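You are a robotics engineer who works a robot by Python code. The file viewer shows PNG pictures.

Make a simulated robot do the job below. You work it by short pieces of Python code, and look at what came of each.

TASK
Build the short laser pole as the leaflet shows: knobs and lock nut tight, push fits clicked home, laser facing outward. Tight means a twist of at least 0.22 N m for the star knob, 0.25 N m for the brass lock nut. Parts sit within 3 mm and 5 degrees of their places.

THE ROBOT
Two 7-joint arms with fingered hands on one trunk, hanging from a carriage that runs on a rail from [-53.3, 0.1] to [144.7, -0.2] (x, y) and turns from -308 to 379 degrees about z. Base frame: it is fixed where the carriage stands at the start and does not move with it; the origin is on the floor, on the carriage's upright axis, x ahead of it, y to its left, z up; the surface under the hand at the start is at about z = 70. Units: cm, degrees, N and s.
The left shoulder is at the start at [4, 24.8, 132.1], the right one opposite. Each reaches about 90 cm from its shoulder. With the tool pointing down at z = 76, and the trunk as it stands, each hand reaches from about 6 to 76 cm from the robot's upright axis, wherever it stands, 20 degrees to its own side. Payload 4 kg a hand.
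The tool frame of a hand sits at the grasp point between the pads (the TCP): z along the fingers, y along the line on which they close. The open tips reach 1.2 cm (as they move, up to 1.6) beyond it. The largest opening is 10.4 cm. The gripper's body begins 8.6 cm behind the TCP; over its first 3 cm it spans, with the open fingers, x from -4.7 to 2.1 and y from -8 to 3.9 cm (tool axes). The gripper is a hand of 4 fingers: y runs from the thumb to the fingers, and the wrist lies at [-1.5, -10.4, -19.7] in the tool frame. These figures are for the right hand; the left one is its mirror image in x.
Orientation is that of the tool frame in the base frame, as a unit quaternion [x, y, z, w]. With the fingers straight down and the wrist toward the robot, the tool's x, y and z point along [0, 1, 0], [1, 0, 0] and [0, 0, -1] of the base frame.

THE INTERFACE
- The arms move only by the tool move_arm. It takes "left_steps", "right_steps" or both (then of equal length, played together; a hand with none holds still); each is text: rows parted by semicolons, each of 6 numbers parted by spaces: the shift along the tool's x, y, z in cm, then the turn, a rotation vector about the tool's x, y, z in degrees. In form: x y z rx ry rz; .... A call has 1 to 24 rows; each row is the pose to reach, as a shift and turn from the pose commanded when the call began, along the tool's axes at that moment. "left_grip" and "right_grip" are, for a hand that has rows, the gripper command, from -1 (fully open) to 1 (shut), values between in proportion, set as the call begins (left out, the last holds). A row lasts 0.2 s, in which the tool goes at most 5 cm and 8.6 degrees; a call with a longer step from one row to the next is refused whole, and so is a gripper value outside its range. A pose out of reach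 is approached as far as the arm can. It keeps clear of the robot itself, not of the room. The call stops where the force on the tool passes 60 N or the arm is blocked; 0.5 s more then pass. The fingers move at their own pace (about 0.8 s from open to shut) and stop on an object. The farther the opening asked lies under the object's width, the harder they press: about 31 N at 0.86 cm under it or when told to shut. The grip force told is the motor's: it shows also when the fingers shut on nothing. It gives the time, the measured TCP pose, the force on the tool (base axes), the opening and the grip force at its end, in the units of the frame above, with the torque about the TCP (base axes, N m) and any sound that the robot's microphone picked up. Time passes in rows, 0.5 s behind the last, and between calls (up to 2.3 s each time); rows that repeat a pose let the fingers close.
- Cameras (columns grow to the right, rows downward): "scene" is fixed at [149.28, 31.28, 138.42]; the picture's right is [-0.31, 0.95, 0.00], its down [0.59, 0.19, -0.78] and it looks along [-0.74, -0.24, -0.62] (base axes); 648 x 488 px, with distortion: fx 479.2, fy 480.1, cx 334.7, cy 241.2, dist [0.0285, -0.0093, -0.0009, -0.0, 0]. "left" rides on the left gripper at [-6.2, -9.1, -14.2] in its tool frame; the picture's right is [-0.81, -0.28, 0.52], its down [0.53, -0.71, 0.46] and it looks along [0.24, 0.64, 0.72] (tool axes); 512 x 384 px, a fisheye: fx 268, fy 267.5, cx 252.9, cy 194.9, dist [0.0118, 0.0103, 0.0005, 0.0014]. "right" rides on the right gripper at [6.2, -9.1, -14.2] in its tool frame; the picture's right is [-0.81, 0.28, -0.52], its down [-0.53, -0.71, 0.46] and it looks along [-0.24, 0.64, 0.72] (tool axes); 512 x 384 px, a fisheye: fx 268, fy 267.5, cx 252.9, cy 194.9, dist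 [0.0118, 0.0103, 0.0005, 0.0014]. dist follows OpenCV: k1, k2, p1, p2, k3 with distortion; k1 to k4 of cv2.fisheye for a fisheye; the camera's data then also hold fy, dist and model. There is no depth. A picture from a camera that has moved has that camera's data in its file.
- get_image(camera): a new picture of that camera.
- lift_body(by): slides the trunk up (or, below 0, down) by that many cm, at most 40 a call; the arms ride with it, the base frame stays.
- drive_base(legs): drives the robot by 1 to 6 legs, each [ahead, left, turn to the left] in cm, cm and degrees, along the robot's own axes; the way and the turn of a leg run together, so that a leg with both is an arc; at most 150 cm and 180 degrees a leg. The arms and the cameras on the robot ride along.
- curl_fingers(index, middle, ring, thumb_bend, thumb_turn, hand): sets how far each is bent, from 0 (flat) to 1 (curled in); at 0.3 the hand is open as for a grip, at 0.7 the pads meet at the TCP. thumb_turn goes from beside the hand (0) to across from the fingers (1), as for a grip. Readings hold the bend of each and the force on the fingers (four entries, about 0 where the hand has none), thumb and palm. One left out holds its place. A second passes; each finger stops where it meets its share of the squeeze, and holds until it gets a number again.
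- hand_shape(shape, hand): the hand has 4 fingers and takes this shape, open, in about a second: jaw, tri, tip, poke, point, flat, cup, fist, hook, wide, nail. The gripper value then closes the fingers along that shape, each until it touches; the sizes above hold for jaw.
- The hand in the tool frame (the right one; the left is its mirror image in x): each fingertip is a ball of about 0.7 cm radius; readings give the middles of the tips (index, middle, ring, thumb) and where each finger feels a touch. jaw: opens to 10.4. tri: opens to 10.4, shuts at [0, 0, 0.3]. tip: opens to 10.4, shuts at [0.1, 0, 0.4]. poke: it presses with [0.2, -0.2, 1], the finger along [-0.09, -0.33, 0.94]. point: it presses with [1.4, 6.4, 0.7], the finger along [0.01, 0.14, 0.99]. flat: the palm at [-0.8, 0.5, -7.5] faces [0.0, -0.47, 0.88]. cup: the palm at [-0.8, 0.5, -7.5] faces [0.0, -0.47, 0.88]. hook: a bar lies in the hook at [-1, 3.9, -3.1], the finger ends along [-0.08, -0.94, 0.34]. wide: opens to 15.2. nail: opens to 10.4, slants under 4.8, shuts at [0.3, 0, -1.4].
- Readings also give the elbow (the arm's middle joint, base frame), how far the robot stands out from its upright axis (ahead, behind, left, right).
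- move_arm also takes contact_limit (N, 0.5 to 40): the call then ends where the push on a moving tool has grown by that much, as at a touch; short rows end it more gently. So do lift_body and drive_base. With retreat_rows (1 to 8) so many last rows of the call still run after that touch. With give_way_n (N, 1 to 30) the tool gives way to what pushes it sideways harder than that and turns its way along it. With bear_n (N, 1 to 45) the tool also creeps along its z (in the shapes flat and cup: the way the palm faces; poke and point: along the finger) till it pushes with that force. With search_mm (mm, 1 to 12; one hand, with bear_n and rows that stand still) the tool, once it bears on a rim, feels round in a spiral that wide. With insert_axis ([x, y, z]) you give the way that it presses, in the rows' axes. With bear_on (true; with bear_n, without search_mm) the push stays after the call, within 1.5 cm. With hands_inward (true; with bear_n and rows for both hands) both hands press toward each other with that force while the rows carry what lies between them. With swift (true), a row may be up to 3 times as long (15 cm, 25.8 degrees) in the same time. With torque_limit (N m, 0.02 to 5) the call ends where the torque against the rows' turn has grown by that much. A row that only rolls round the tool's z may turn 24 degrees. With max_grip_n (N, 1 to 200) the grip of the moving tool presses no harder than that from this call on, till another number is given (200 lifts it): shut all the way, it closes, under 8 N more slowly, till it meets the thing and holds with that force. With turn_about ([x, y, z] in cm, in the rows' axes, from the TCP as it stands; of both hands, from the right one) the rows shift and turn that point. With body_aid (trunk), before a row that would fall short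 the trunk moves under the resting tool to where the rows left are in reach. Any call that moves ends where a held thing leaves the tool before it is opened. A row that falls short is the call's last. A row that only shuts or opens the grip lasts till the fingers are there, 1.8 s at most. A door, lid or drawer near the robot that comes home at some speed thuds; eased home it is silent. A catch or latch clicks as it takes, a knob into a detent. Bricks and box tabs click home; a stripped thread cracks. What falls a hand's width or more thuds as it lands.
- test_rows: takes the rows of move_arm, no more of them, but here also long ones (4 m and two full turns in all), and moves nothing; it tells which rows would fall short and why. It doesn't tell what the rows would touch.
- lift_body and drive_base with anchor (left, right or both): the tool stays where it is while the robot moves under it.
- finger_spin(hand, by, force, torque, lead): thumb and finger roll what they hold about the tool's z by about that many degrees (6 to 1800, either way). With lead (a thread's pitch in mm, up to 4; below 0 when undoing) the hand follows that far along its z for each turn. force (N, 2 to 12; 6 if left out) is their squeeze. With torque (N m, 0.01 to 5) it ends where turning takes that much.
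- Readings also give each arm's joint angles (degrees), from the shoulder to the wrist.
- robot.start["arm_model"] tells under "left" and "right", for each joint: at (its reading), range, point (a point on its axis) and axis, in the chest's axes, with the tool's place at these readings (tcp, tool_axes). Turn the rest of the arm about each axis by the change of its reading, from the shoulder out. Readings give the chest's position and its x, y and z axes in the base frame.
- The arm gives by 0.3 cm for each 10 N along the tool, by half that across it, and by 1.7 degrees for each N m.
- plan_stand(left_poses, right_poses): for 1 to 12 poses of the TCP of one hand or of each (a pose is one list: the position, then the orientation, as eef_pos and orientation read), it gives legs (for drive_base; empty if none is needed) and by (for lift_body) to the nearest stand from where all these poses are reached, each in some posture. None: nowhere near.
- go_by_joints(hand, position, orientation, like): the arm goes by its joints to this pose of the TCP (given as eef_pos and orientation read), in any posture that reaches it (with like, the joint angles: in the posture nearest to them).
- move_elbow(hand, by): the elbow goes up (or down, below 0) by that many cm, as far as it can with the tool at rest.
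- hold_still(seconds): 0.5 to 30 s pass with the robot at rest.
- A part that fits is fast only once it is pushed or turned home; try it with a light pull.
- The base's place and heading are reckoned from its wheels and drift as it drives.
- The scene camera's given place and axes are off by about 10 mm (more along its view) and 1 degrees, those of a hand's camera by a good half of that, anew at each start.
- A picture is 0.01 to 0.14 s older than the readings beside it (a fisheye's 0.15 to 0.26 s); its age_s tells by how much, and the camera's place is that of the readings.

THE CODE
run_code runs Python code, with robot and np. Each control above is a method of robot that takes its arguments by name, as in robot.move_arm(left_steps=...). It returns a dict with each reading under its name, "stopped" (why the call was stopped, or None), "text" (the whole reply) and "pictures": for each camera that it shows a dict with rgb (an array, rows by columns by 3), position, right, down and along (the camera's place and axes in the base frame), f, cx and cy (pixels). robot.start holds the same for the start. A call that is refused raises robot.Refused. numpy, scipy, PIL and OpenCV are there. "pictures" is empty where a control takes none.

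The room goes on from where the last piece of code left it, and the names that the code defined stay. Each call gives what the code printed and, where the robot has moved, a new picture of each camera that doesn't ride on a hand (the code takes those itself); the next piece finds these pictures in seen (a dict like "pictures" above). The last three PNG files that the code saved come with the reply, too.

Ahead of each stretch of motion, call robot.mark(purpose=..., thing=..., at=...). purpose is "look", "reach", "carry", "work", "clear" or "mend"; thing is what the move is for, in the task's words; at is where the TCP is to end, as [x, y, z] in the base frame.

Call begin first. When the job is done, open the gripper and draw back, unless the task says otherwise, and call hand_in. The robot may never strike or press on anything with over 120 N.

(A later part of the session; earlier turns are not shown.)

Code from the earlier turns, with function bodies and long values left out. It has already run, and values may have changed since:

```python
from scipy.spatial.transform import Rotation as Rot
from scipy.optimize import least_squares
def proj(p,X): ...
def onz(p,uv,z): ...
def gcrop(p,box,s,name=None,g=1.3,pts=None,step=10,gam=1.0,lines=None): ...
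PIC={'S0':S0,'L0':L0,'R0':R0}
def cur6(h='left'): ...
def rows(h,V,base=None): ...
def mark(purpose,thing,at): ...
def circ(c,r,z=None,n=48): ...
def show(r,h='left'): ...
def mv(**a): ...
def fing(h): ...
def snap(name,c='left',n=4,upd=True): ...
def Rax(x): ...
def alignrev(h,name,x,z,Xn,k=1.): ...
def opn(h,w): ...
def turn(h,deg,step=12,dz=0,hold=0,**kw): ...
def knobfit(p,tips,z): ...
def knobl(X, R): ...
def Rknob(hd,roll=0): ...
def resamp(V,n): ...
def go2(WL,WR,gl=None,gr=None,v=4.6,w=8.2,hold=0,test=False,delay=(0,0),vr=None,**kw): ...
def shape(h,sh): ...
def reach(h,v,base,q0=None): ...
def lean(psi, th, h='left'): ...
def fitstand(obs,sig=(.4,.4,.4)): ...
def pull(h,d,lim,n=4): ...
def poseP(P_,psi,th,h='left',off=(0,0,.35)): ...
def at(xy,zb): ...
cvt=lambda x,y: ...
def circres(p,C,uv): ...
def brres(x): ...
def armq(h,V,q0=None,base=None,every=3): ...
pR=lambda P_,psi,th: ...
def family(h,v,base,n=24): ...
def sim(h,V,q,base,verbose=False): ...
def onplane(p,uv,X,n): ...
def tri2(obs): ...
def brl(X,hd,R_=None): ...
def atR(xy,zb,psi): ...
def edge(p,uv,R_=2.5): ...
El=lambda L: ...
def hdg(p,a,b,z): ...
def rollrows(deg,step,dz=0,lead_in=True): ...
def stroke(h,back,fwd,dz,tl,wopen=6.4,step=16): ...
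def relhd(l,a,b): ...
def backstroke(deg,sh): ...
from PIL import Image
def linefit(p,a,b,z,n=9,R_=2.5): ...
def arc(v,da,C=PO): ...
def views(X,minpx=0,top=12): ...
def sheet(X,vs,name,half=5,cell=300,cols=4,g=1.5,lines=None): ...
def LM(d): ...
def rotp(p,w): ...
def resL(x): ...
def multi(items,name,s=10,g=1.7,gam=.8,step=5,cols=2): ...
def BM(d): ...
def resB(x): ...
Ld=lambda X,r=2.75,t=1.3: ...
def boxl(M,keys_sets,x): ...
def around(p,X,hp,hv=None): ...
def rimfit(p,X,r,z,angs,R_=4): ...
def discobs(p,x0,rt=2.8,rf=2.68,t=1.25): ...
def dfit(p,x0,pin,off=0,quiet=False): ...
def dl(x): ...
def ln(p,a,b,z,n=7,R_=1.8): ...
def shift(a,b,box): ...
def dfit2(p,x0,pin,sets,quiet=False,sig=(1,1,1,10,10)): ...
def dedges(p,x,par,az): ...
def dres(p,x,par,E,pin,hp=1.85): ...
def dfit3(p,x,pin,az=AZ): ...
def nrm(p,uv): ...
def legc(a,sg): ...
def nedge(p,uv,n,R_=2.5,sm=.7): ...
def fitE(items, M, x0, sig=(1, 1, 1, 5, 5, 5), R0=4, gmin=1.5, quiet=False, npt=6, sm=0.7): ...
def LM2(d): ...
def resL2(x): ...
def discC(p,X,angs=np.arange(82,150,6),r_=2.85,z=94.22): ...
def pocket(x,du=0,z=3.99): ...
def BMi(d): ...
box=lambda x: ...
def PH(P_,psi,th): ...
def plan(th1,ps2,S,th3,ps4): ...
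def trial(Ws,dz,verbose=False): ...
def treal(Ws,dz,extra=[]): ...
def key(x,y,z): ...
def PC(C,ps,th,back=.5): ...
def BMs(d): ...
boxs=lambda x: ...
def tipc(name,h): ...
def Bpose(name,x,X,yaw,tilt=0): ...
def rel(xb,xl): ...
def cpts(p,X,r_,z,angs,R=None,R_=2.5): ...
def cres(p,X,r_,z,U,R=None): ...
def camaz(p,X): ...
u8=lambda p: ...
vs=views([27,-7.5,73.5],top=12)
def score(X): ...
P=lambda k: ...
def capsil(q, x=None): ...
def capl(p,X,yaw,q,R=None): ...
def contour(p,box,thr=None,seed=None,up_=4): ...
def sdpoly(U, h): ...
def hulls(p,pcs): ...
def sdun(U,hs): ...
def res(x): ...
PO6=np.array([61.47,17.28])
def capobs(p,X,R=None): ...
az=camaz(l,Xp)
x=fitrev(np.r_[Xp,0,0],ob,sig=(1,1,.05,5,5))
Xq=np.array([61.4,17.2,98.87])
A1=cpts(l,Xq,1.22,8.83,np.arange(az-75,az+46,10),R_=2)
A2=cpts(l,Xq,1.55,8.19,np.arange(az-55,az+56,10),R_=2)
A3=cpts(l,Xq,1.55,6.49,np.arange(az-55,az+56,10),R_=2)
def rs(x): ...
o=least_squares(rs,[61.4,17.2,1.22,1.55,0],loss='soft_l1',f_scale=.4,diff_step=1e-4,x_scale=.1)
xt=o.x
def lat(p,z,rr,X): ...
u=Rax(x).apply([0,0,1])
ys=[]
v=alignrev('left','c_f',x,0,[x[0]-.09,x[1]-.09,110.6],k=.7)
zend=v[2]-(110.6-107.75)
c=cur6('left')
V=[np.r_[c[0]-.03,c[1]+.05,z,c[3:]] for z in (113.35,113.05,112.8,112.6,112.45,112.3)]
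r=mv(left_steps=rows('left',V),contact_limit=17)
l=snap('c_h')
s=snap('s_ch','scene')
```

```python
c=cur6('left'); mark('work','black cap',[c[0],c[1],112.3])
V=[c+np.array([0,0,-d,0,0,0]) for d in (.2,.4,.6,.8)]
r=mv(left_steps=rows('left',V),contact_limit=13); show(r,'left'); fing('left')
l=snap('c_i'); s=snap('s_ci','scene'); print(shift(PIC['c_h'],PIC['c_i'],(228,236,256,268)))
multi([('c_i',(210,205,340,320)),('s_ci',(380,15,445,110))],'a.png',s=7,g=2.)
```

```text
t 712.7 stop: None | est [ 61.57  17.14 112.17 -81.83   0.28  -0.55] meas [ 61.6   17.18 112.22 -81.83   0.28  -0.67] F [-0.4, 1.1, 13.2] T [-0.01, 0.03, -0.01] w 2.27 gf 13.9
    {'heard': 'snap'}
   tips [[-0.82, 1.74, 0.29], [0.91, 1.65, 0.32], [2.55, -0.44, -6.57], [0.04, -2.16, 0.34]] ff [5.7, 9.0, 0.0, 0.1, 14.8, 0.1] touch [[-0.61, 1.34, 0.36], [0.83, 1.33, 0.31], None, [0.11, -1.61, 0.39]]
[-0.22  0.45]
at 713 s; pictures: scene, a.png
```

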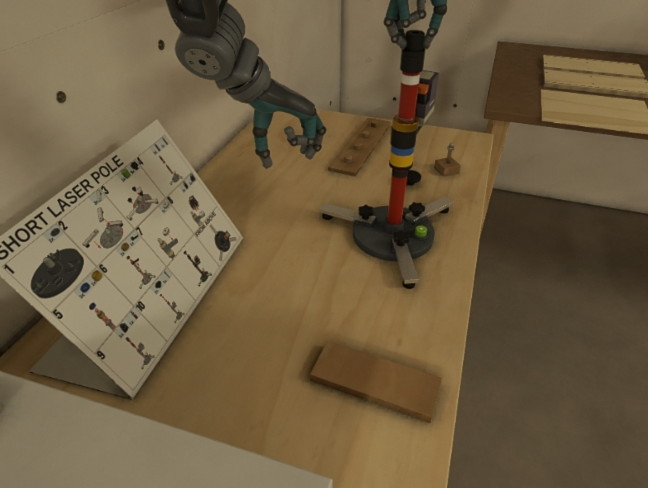

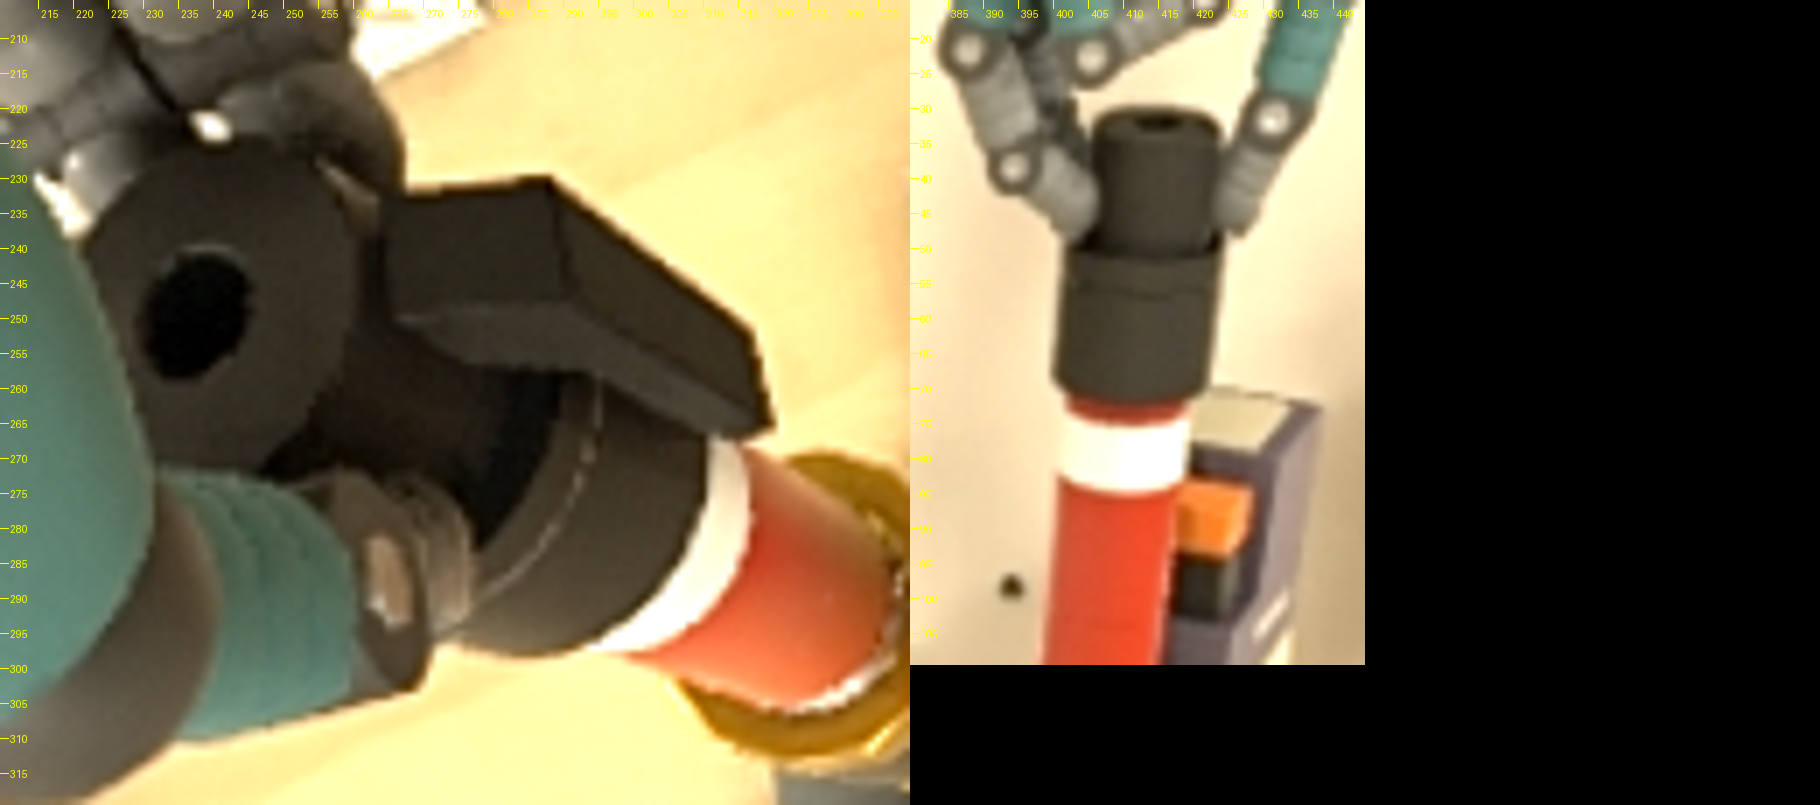

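```python
c=cur6('left'); mark('work','black cap',[c[0],c[1],c[2]+.2])
r=pull('left',0.85,19,n=4)
l=snap('c_j'); s=snap('s_cj','scene'); print(shift(PIC['s_ci'],PIC['s_cj'],(406,52,420,71)),shift(PIC['s_ci'],PIC['s_cj'],(408,26,421,40)))
multi([('c_j',(210,205,340,320)),('s_cj',(380,15,445,110))],'a.png',s=8,g=2.4)
vs=views([28.55,24.8,76],top=12)
for v in vs: print(v)
sheet([28.55,24.8,75],vs,'b.png',half=5.5,cell=400,cols=4,g=1.6)
```

```text
filter reset 59 [-0.09 -0.1  -0.67] [0.04 0.37 0.03]
t 713.7 stop: None | est [ 61.47  17.09 112.38 -81.83   0.36  -0.2 ] meas [ 61.47  17.09 112.38 -81.83   0.36  -0.2 ] F [0.7, 0.5, -1.8] T [0.04, -0.01, 0.03] w 2.18 gf 14.0
Traceback (most recent call last):
  File "code317", line 3, in <module>
    l=snap('c_j'); s=snap('s_cj','scene'); print(shift(PIC['s_ci'],PIC['s_cj'],(406,52,420,71)),shift(PIC['s_ci'],PIC['s_cj'],(408,26,421,40)))
                                                 ~~~~~^^^^^^^^^^^^^^^^^^^^^^^^^^^^^^^^^^^^^^^^^
  File "code222", line 4, in shift
    M=np.eye(2,3,dtype=np.float32); _,M=cv2.findTransformECC(A,B,M,cv2.MOTION_TRANSLATION,(3,100,1e-5),None,1); return M[:,2].round(2)
                                        ~~~~~~~~~~~~~~~~~~~~^^^^^^^^^^^^^^^^^^^^^^^^^^^^^^^^^^^^^^^^^^^^^^^^^^
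cv2.error: OpenCV(4.12.0) /io/opencv/modules/video/src/ecc.cpp:574: error: (-7:Iterations do not converge) NaN encountered. in function 'findTransformECC'
at 714 s; pictures: scene
```

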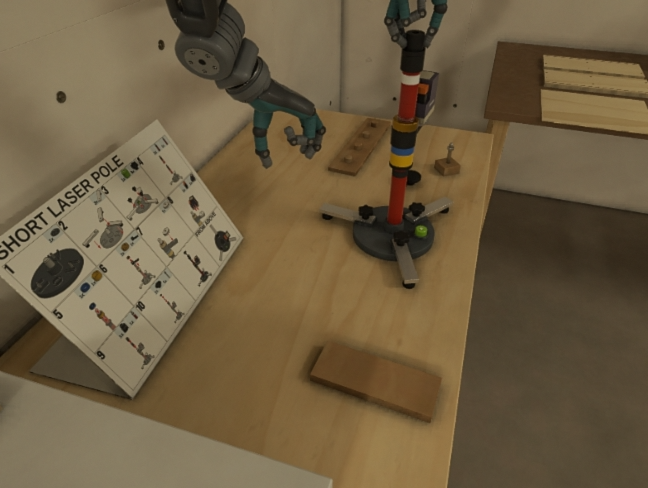

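```python
r=pull('left',0.15,8,n=1)
l=snap('c_j'); s=snap('s_cj','scene')
multi([('c_j',(210,205,340,320)),('s_cj',(380,15,445,110))],'a.png',s=7,g=2.2)
vs=views([28.55,24.8,76],top=12)
for v in vs: print(v)
sheet([28.55,24.8,75],vs,'b.png',half=5.5,cell=400,cols=4,g=1.6)
```

```text
t 714.1 stop: None | est [ 61.45  17.06 112.5  -81.82   0.33  -0.24] meas [ 61.47  17.04 112.42 -81.83   0.36  -0.2 ] F [0.1, 1.4, -4.8] T [0.0, 0.04, 0.04] w 2.16 gf 13.7
(np.float64(9.3), 'L90', array([319., 359.]), array([ 35.,  18., 103.]))
(np.float64(9.3), 'L95', array([319., 359.]), array([ 35.,  18., 103.]))
(np.float64(9.3), 'L96', array([320., 359.]), array([ 35.,  18., 103.]))
(np.float64(7.9), 'l_w', array([ 84., 341.]), array([-0., 15., 90.]))
(np.float64(7.8), 'R6', array([419., 225.]), array([61., 29., 87.]))
(np.float64(7.7), 'l_x', array([ 99., 343.]), array([-0., 15., 92.]))
(np.float64(7.6), 'L0', array([380., 358.]), array([ 30.,  21., 111.]))
(np.float64(7.5), 'R7', array([397., 237.]), array([63., 27., 86.]))
(np.float64(7.5), 'R8', array([403., 236.]), array([63., 27., 85.]))
(np.float64(7.4), 'R5', array([395., 243.]), array([61., 28., 92.]))
(np.float64(7.0), 'l_v', array([146., 351.]), array([-0., 15., 99.]))
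(np.float64(5.9), 'L27', array([254.,  24.]), array([69.,  9., 89.]))
at 714 s; pictures: scene, a.png, b.png
```

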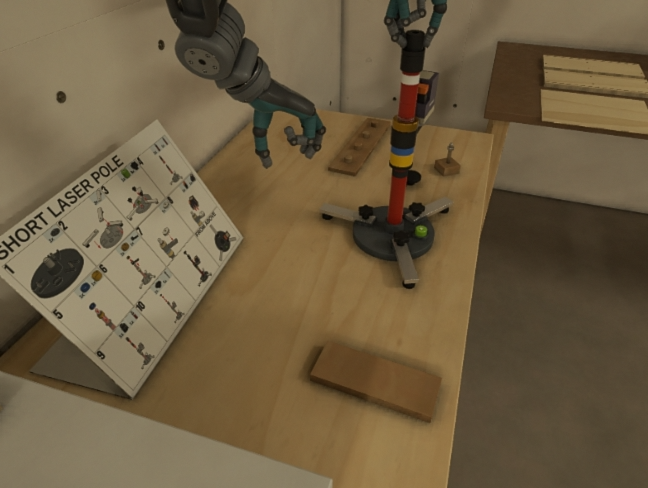

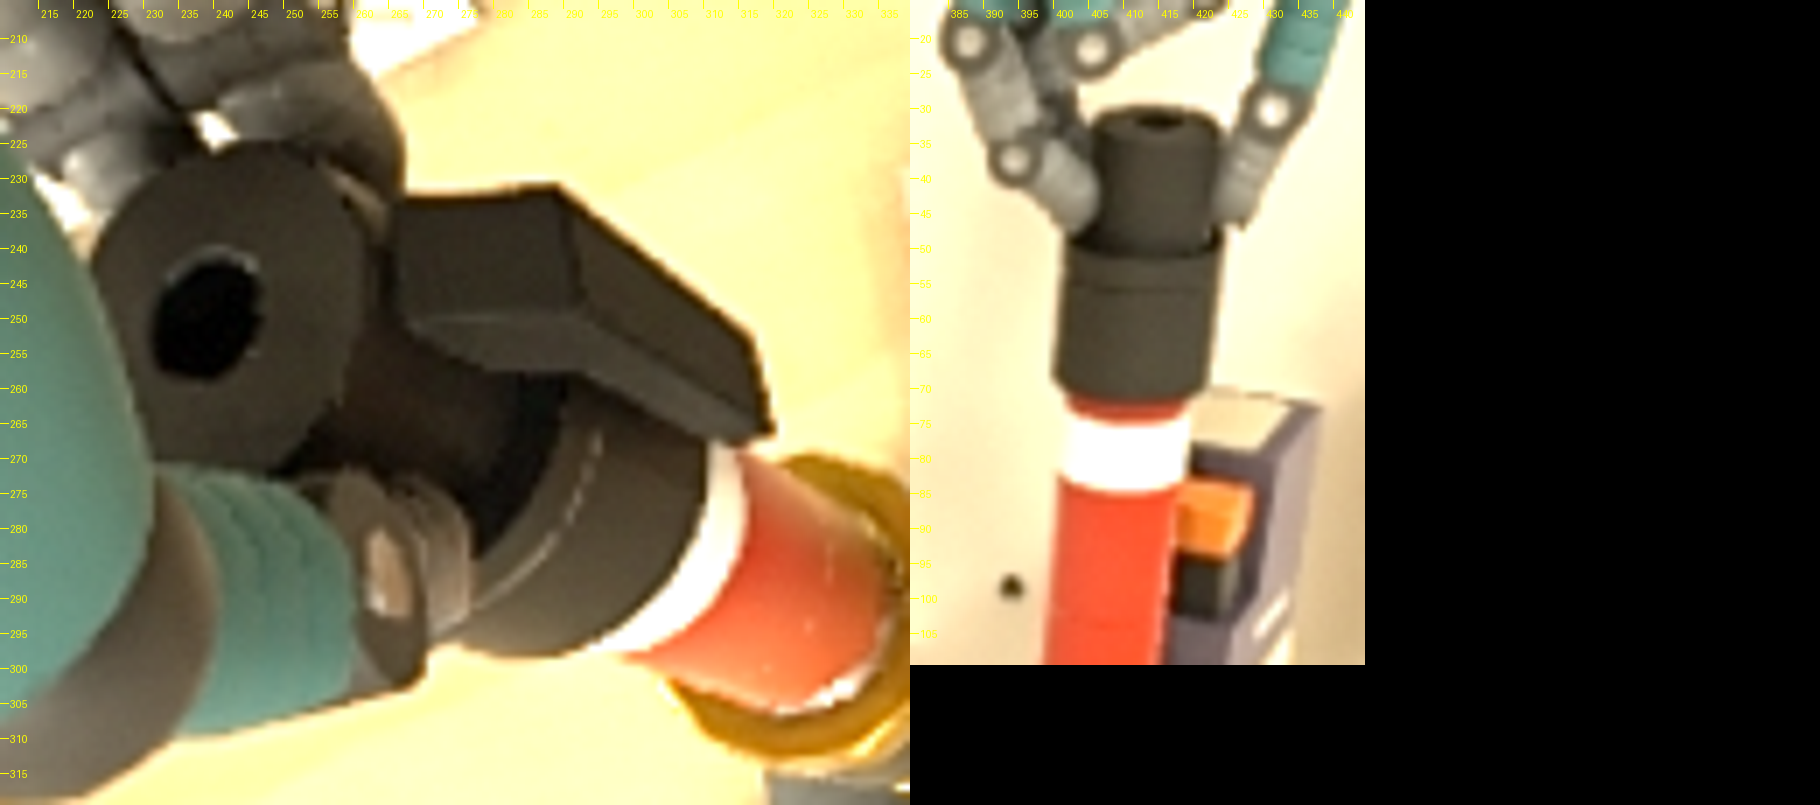

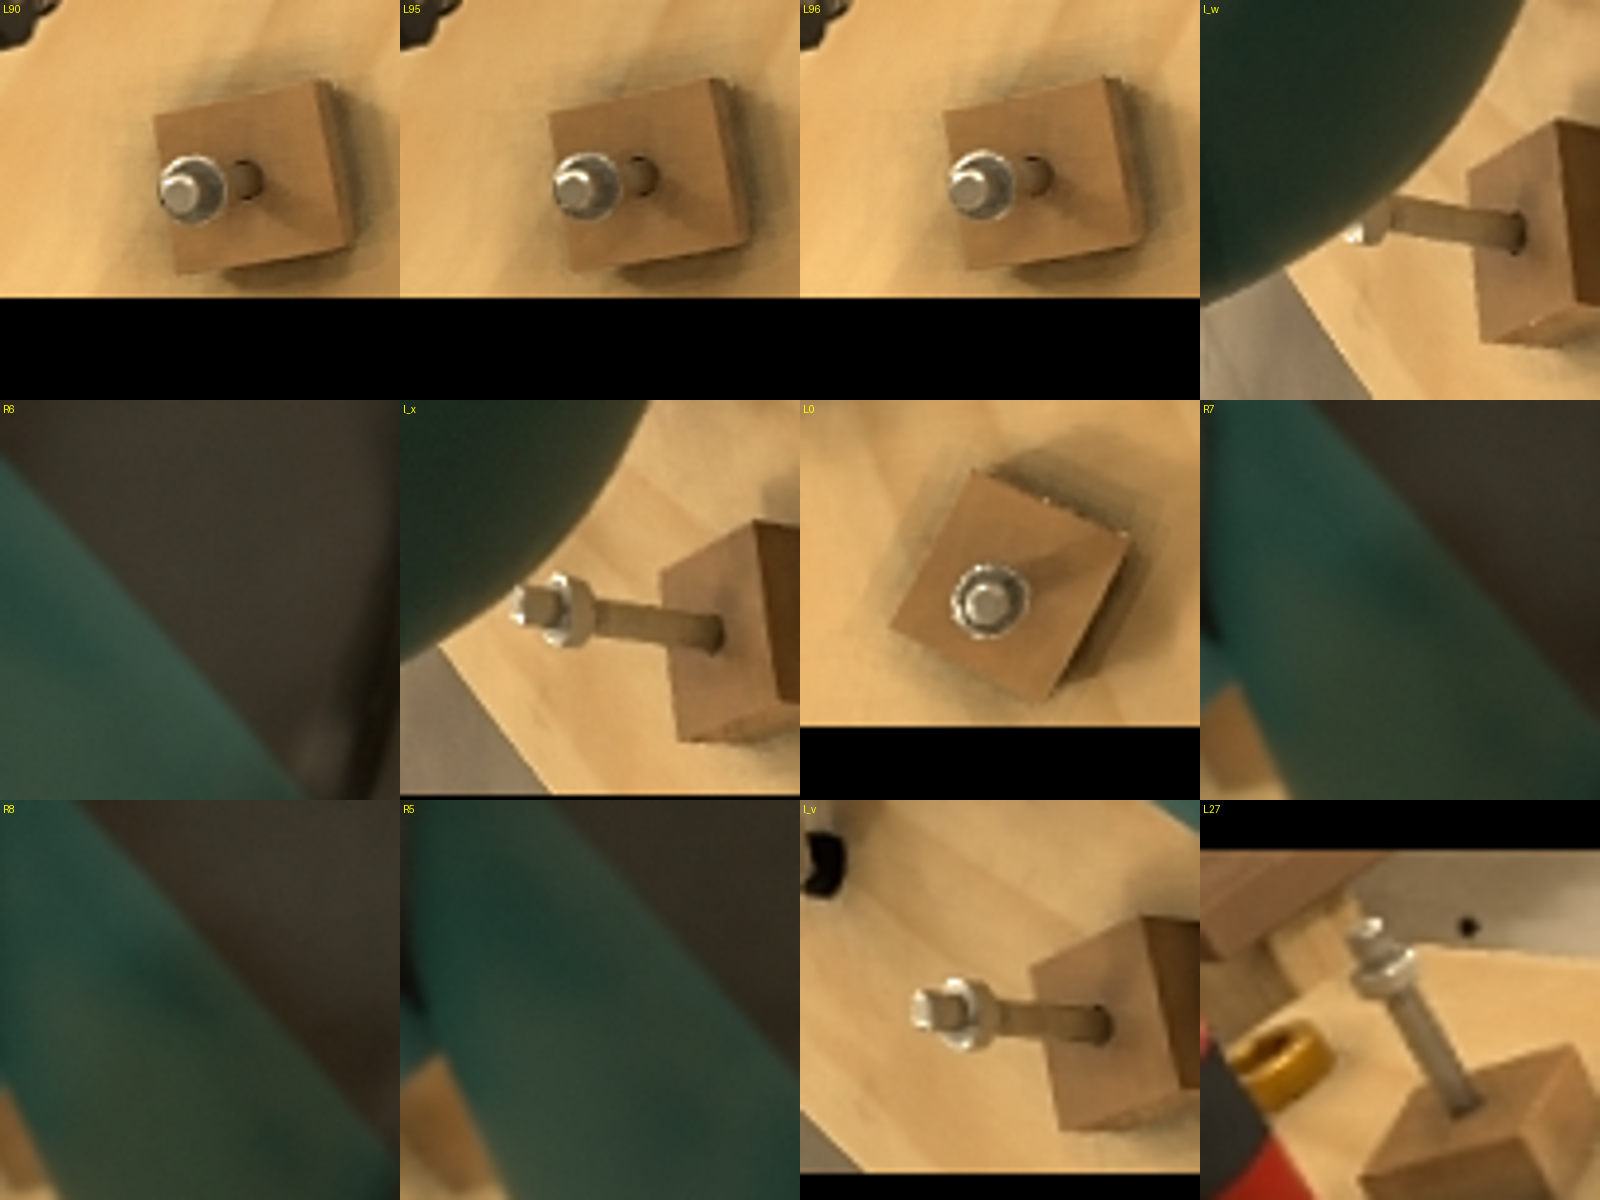

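```python
Hj=np.atleast_2d(onz(l,np.array([(239.2,250.)]),113.8))[0]; print(Hj)
for uv,z in(([(290.3,231.3),(292.5,249.3)],112.85),([(317,252.5),(320,266.3)],108.25)):
    E_=onz(l,np.array(uv),z); m=E_.mean(0)-Hj; print(np.degrees(np.arctan2(m[1],m[0]))%360,np.linalg.norm(m[:2]))
Xn=np.array([28.55,24.8,75])
multi([('l_x',around(P('l_x'),Xn,34,22)),('l_v',around(P('l_v'),Xn,34,22)),('L27',(225,0,290,55)),('L90',(300,335,365,384))],'a.png',s=13,g=1.5)
```

```text
[ 61.44  17.27 113.8 ]
176.11380854526794 2.844831113746484
178.0065806678729 2.91231780609271
at 714 s; pictures: a.png
```

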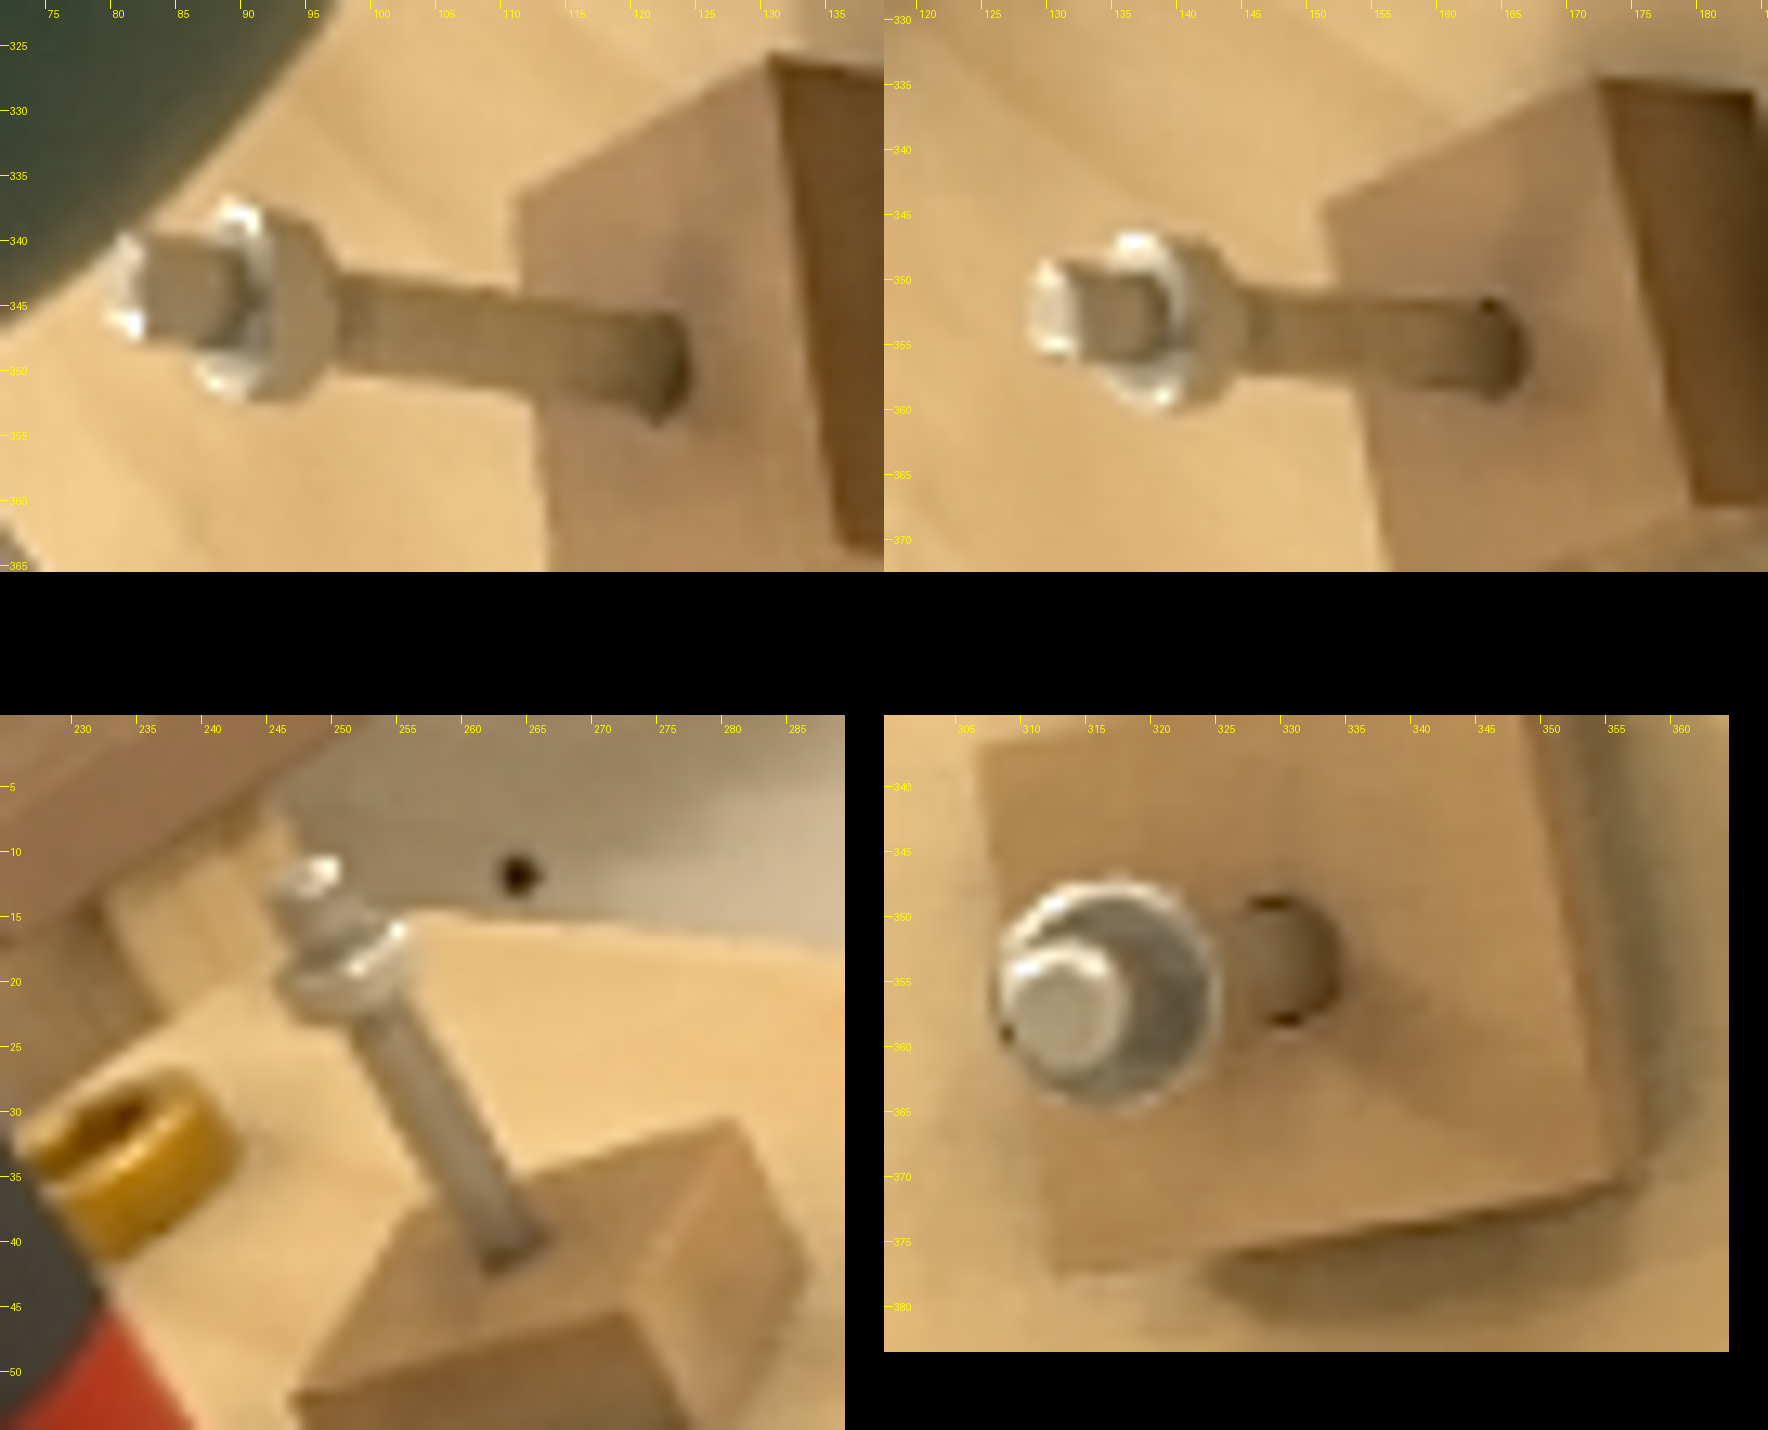

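```python
gcrop(l,(290,190,512,384),7,'a.png',g=1.5,gam=.8)
```

```text
at 714 s; pictures: a.png
```

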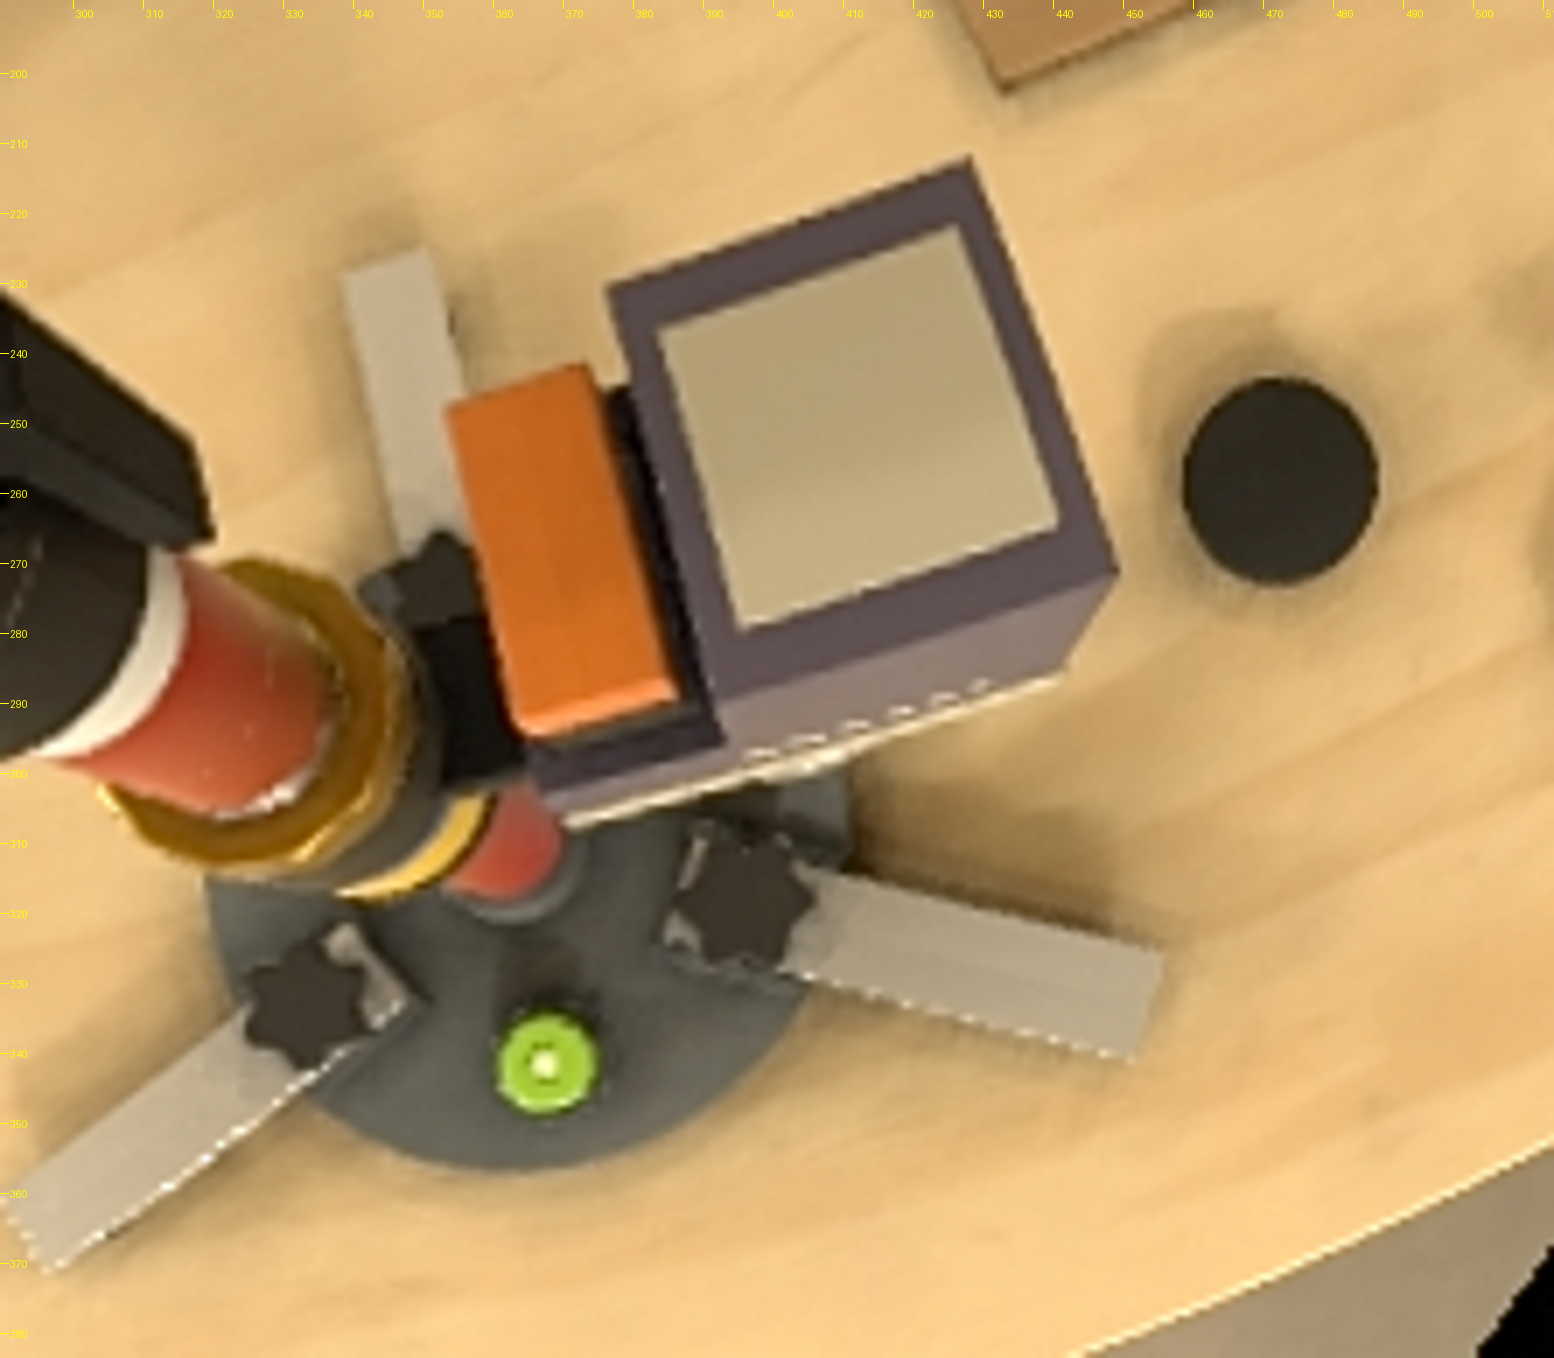

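```python
def lf(p,a,b,z,n=11,R_=2.):
    a=np.array(a,float); b=np.array(b,float); t=(b-a)/np.linalg.norm(b-a); nn=np.array([t[1],-t[0]])
    U=np.array([nedge(p,a+(b-a)*k,nn,R_)[0] for k in np.linspace(.12,.88,n)]); X=onz(p,U,z)[:,:2]; c=X.mean(0); u=np.linalg.svd(X-c)[2][0]
    if u@(X[-1]-X[0])<0: u=-u
    return round(float(np.degrees(np.arctan2(u[1],u[0]))%360),2),round(float(np.std((X-c)@[-u[1],u[0]])),3)
print('laser',lf(l,(376,230.5),(428,212),103.3),lf(l,(383.5,236.5),(426.3,221.7),103.3),lf(l,(395,280),(440.5,264.3),103.3),lf(l,(428,212),(449,271),103.3),lf(l,(383.5,236.5),(395,280),103.3))
print('legs',lf(l,(405,313),(455,326),73),lf(l,(402,329),(450,341),73),lf(l,(346,268),(338,229),73),lf(l,(322,335),(291,359),73),lf(l,(332,344),(297,371),73))
# lever: edge model, calibrated on the table pictures (true heading 203.9)
def levE(q):
    ro,w,zo,zb,zi,ri=q
    return [((ro,w/2,zo),(ro,w/2,zb)),((ro,-w/2,zo),(ro,-w/2,zb)),((ro,-w/2,zo),(ro,w/2,zo)),((ro,-w/2,zb),(ro,w/2,zb)),((ri,w/2,zi),(ro,w/2,zo))]
def levfit(p,X,yaw,hole,q=(2.85,1.05,5.3,.7,5.95,1.65)):
    q=np.array(q); pts=[]
    W_=lambda x,P_: np.r_[x[:2],X[2]]+Rot.from_euler('z',x[2],degrees=True).apply(P_)
    x=np.r_[X[:2],yaw]; az=camaz(p,X)
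    for it in range(3):
        ob=[]
        for i,(a,b) in enumerate(levE(q)):
            if i in(1,2): continue
            a=np.array(a);b=np.array(b)
            for t in np.linspace(.2,.8,6):
                u=proj(p,W_(x,np.array([a+(b-a)*t,a+(b-a)*(t+.02)]))); d=u[1]-u[0]; d/=np.linalg.norm(d); e=nedge(p,u[0],np.array([d[1],-d[0]]),2.5); ob.append((a+(b-a)*t,e[0],np.array([d[1],-d[0]])))
        Uh=cpts(p,np.r_[x[:2],X[2]],.52,6.25,np.arange(0,360,30),R_=2.); Ub=cpts(p,np.r_[x[:2],X[2]],2.0,0,np.arange(az-35,az+21,10),R_=2.)
        f=lambda x:np.r_[[(proj(p,W_(x,np.array([a])))[0]-e)@n for a,e,n in ob],cres(p,np.r_[x[:2],X[2]],.52,6.25,Uh),cres(p,np.r_[x[:2],X[2]],2.,0,Ub)]
        o=least_squares(f,x,loss='soft_l1',f_scale=.4,x_scale=[.1,.1,2],diff_step=1e-4); x=o.x
    print(x,o.fun.round(1)); return x,np.r_[[e for _,e,_ in ob],Uh,Ub]
xa,Ua=levfit(P('c_b'),np.r_[26.55,-7.19,70],204,None); xb,Ub_=levfit(P('c_c'),np.r_[26.55,-7.19,70],204,None); xj,Uj=levfit(l,np.r_[61.44,17.27,107.55],176,None)
a=gcrop(P('c_b'),(215,215,330,305),8,None,g=2.5,pts=Ua); b=gcrop(l,(215,215,330,305),8,None,g=2.2,pts=Uj); im=Image.new('RGB',(1840,720)); im.paste(a,(0,0)); im.paste(b,(920,0)); im.save('a.png')
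```

```text
laser (173.54, 0.005) (173.58, 0.005) (173.65, 0.006) (83.48, 0.003) (83.47, 0.007)
legs (143.63, 0.009) (143.62, 0.026) (263.5, 0.016) (23.52, 0.018) (22.18, 0.043)
[ 26.55  -7.18 205.93] [ 0.3  0.2  0.2 -0.  -0.  -0.   0.2  0.3  0.5  0.4  0.6  0.6 -1.6 -0.8 -0.  -0.   0.1  0.3 -0.9 -0.8 -0.8 -0.4 -0.3  0.4 -0.7 -0.6 -0.2 -0.2  0.2 -0.1 -2.
 -2.   1.1  0.9  0.8  0.7]
[ 26.56  -7.23 207.14] [ 0.1  0.1  0.1  0.   0.   0.   0.4  0.4  0.5  0.7  0.6  0.7 -0.6 -0.2 -0.2 -0.1  0.2  0.5 -1.2 -1.1 -0.8 -0.2 -0.1  0.  -0.1 -0.6  0.   0.1  0.  -0.3 -2.
 -2.   0.8  0.8  1.   0.7]
[ 61.43  17.27 178.84] [ 0.3  0.1 -0.1 -0.2 -0.4 -0.5  0.9  1.1  1.1  1.1  1.2  1.2 -0.7 -0.2  0.   0.2  0.2  0.2 -1.  -1.1 -0.1 -0.4  0.1  0.   0.4  0.4  0.4  0.3  0.3 -0.7  1.1
  0.9  0.7  0.5  0.3  0. ]
at 714 s; pictures: a.png
```

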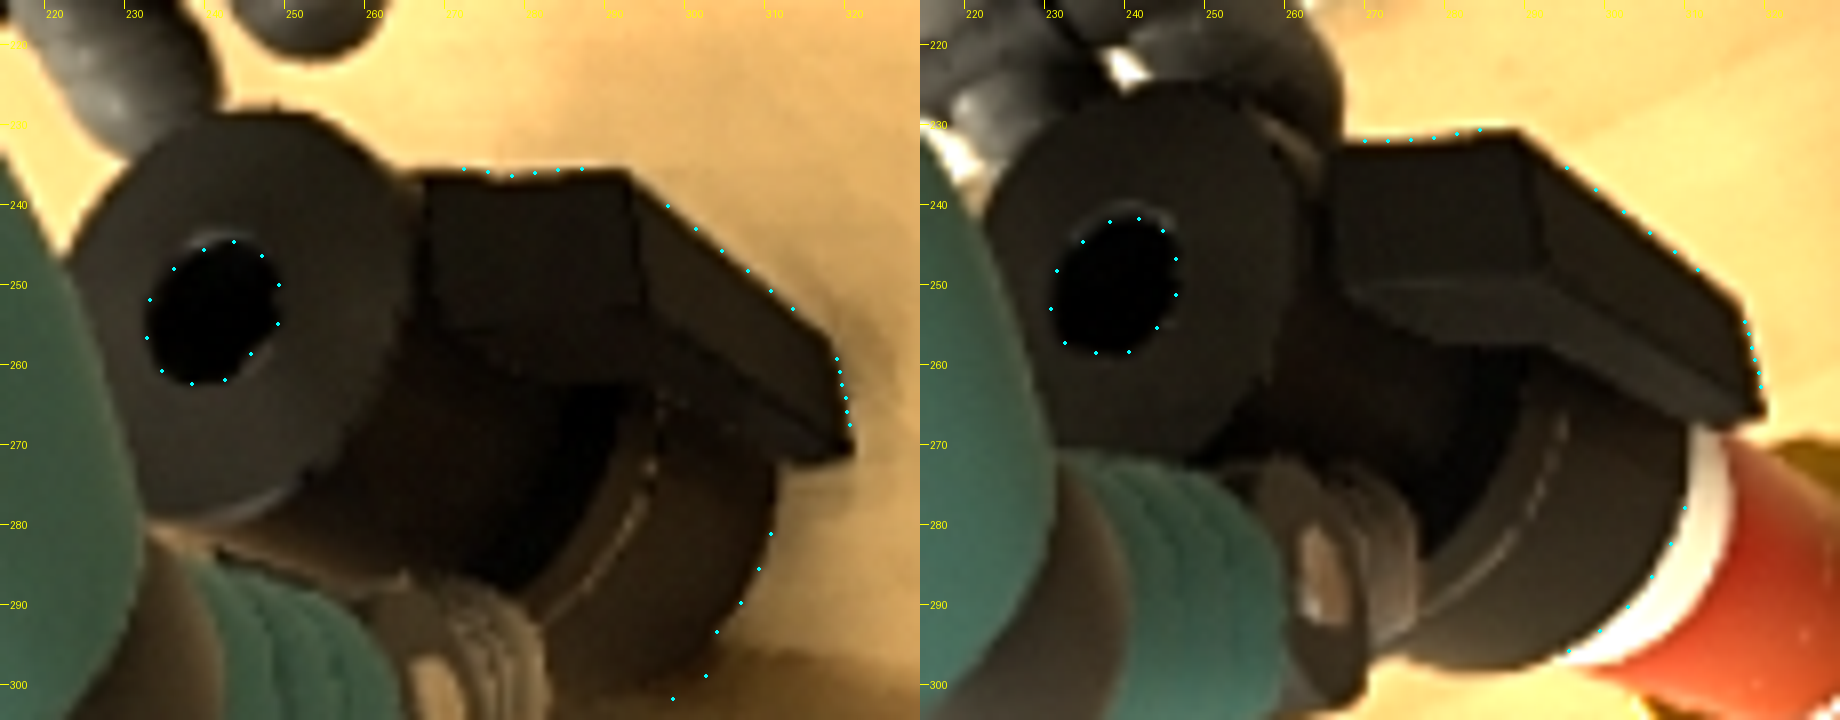

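```python
c=cur6('left'); C6=np.array([61.44,17.27]); mark('work','black cap',c)
V=[arc(c,-a,C6)+np.array([0,0,-.25,0,0,0]) for a in (1.3,2.7,4,4)]
r=mv(left_steps=rows('left',V)); show(r,'left')
l=snap('c_k')
def las(l,d=(0,0)):
    pts=onz(P('c_j'),np.array([(376,230.5),(428,212),(449,271),(383.5,236.5),(426.3,221.7),(440.5,264.3),(395,280)]),103.3); U=proj(l,pts)
    return [lf(l,U[a],U[b],103.3,R_=3.)[0] for a,b in((0,1),(3,4),(6,5),(1,2),(3,6))]
print(las(l)); xk,Uk=levfit(l,np.r_[61.44,17.27,107.55],176,None)
multi([('c_j',(215,205,460,320)),('c_k',(215,205,460,320))],'a.png',s=6,g=1.8,cols=1)
```

```text
t 715.3 stop: None | est [ 61.41  17.07 112.25 -85.78   0.34  -0.29] meas [ 61.48  17.06 112.38 -85.74   0.36  -0.33] F [0.9, 1.2, -0.7] T [-0.03, -0.02, 0.12] w 2.15 gf 13.9
[173.32, 173.46, 173.04, 83.23, 83.27]
[ 61.37  17.37 177.4 ] [ 0.4  0.2  0.1 -0.  -0.3 -0.3  0.5  0.5  0.5  0.6  0.6  0.7 -0.4 -0.2 -0.2  0.   0.3  0.2 -0.5 -0.8 -0.9  0.1  0.1 -0.5 -0.4  0.5  0.7  0.6  0.6 -0.4  1.4
  1.1  1.1  1.   0.6  0.5]
at 715 s; pictures: scene, a.png
```

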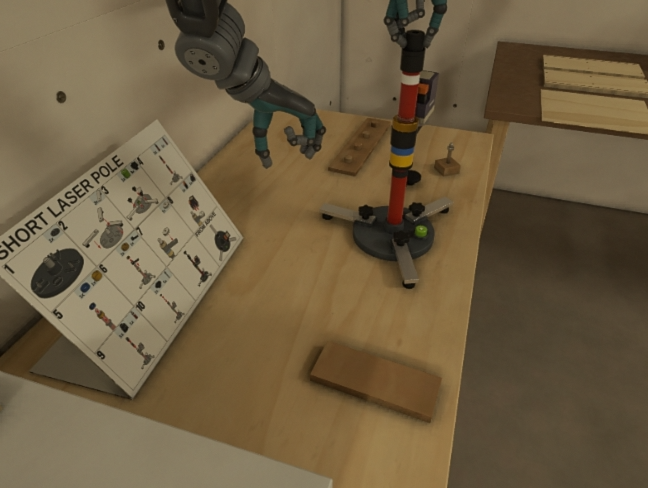

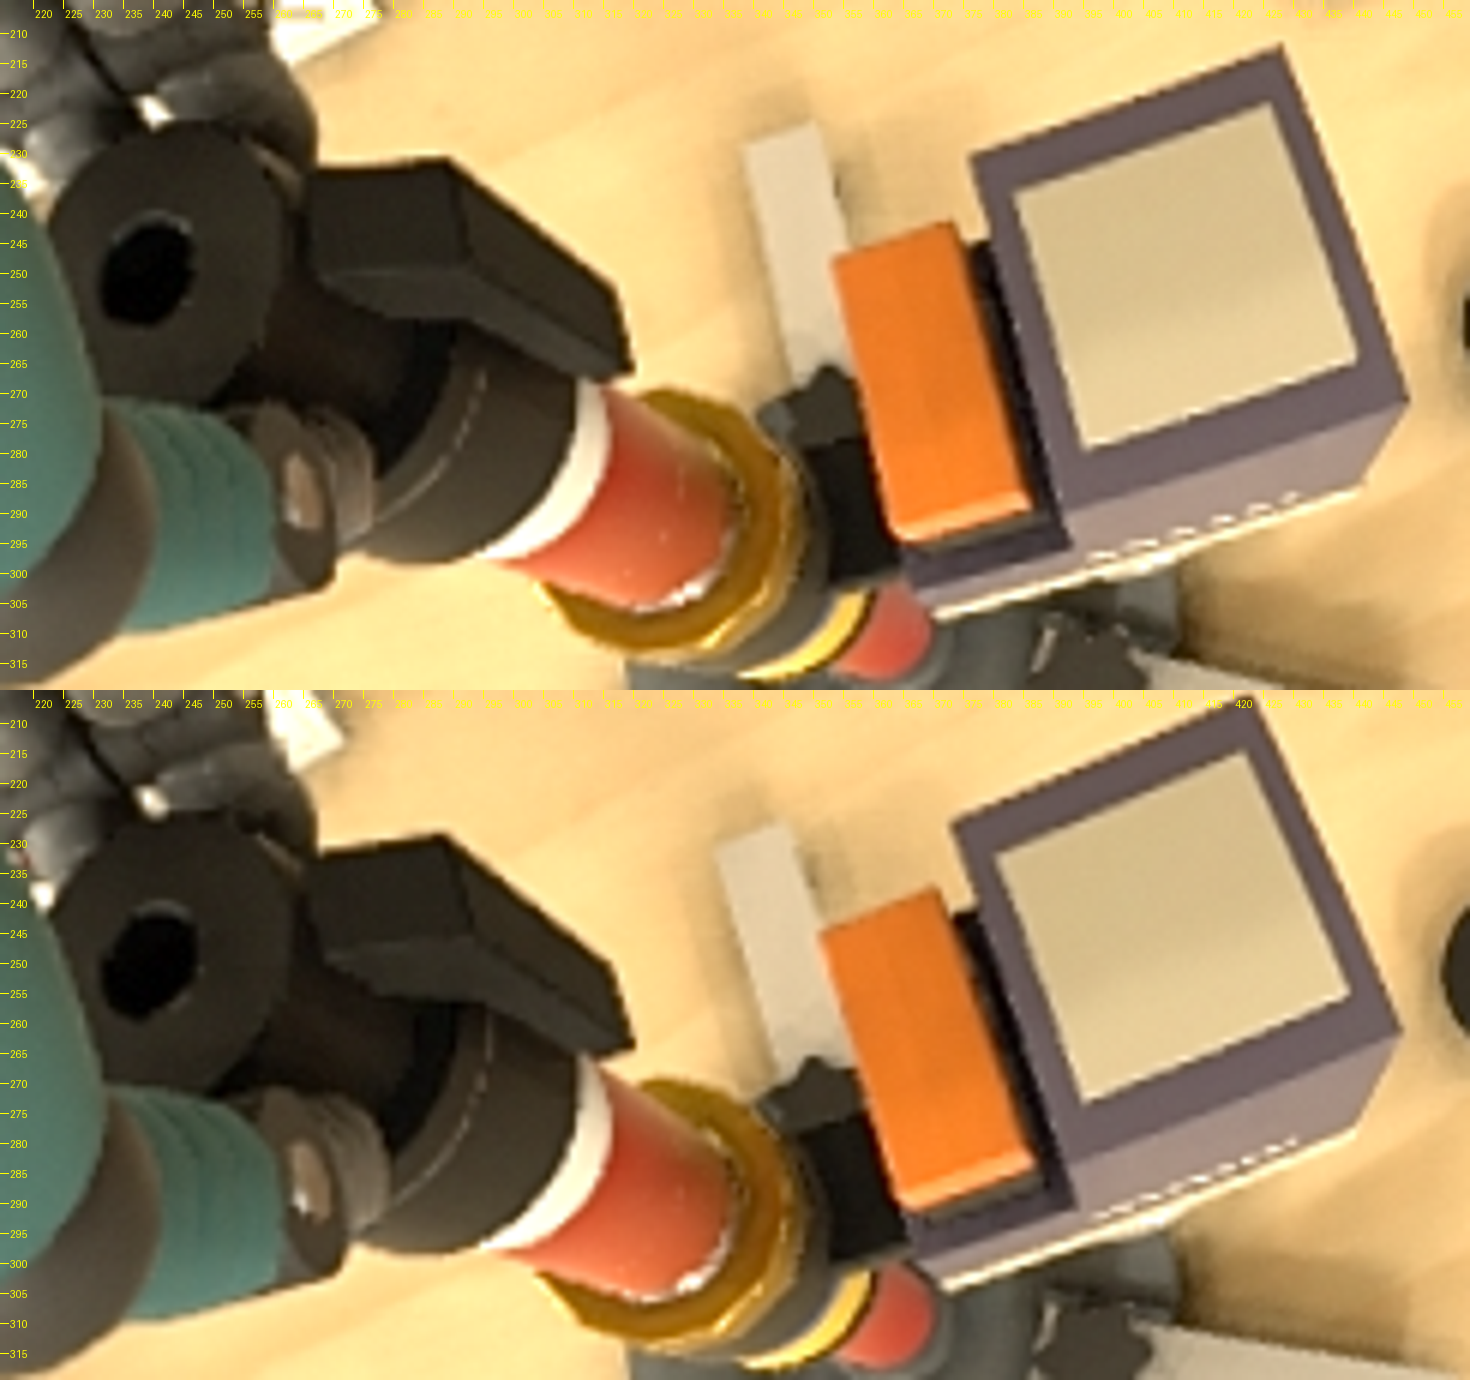

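```python
c=cur6('left')
V=[arc(c,-a,C6) for a in (1,2,3,3)]
r=mv(left_steps=rows('left',V)); show(r,'left')
l=snap('c_l')
def legs(l):
    pts=onz(P('c_j'),np.array([(405,313),(455,326),(402,329),(450,341),(346,268),(338,229),(322,335),(291,359)]),73); U=proj(l,pts)
    return [lf(l,U[a],U[a+1],73,R_=3.)[0] for a in(0,2,4,6)]
print(las(l),legs(l),legs(P('c_k'))); xk,Uk=levfit(l,np.r_[61.44,17.27,107.55],175,None)
multi([('c_l',(215,190,460,320))],'a.png',s=6,g=1.8,cols=1)
```

```text
t 716.4 stop: None | est [ 61.41  17.08 112.3  -88.77   0.36  -0.36] meas [ 61.43  17.09 112.37 -88.84   0.46  -0.45] F [0.6, 0.7, 0.1] T [0.03, 0.01, 0.13] w 2.15 gf 13.9
[173.57, 173.37, 173.7, 83.51, 83.37] [143.48, 143.5, 263.77, 23.42] [143.41, 143.46, 263.54, 23.06]
[ 61.37  17.35 176.38] [ 0.2  0.1 -0.  -0.  -0.1 -0.1  0.2  0.2  0.3  0.4  0.4  0.3 -0.5 -0.1 -0.2  0.1  0.2  0.2 -0.1 -0.5 -0.7 -0.8 -0.3 -0.9 -0.6  0.2  0.5  0.4 -0.1 -0.3  1.3
  1.3  1.3  1.2  1.1  0.9]
at 716 s; pictures: scene, a.png
```

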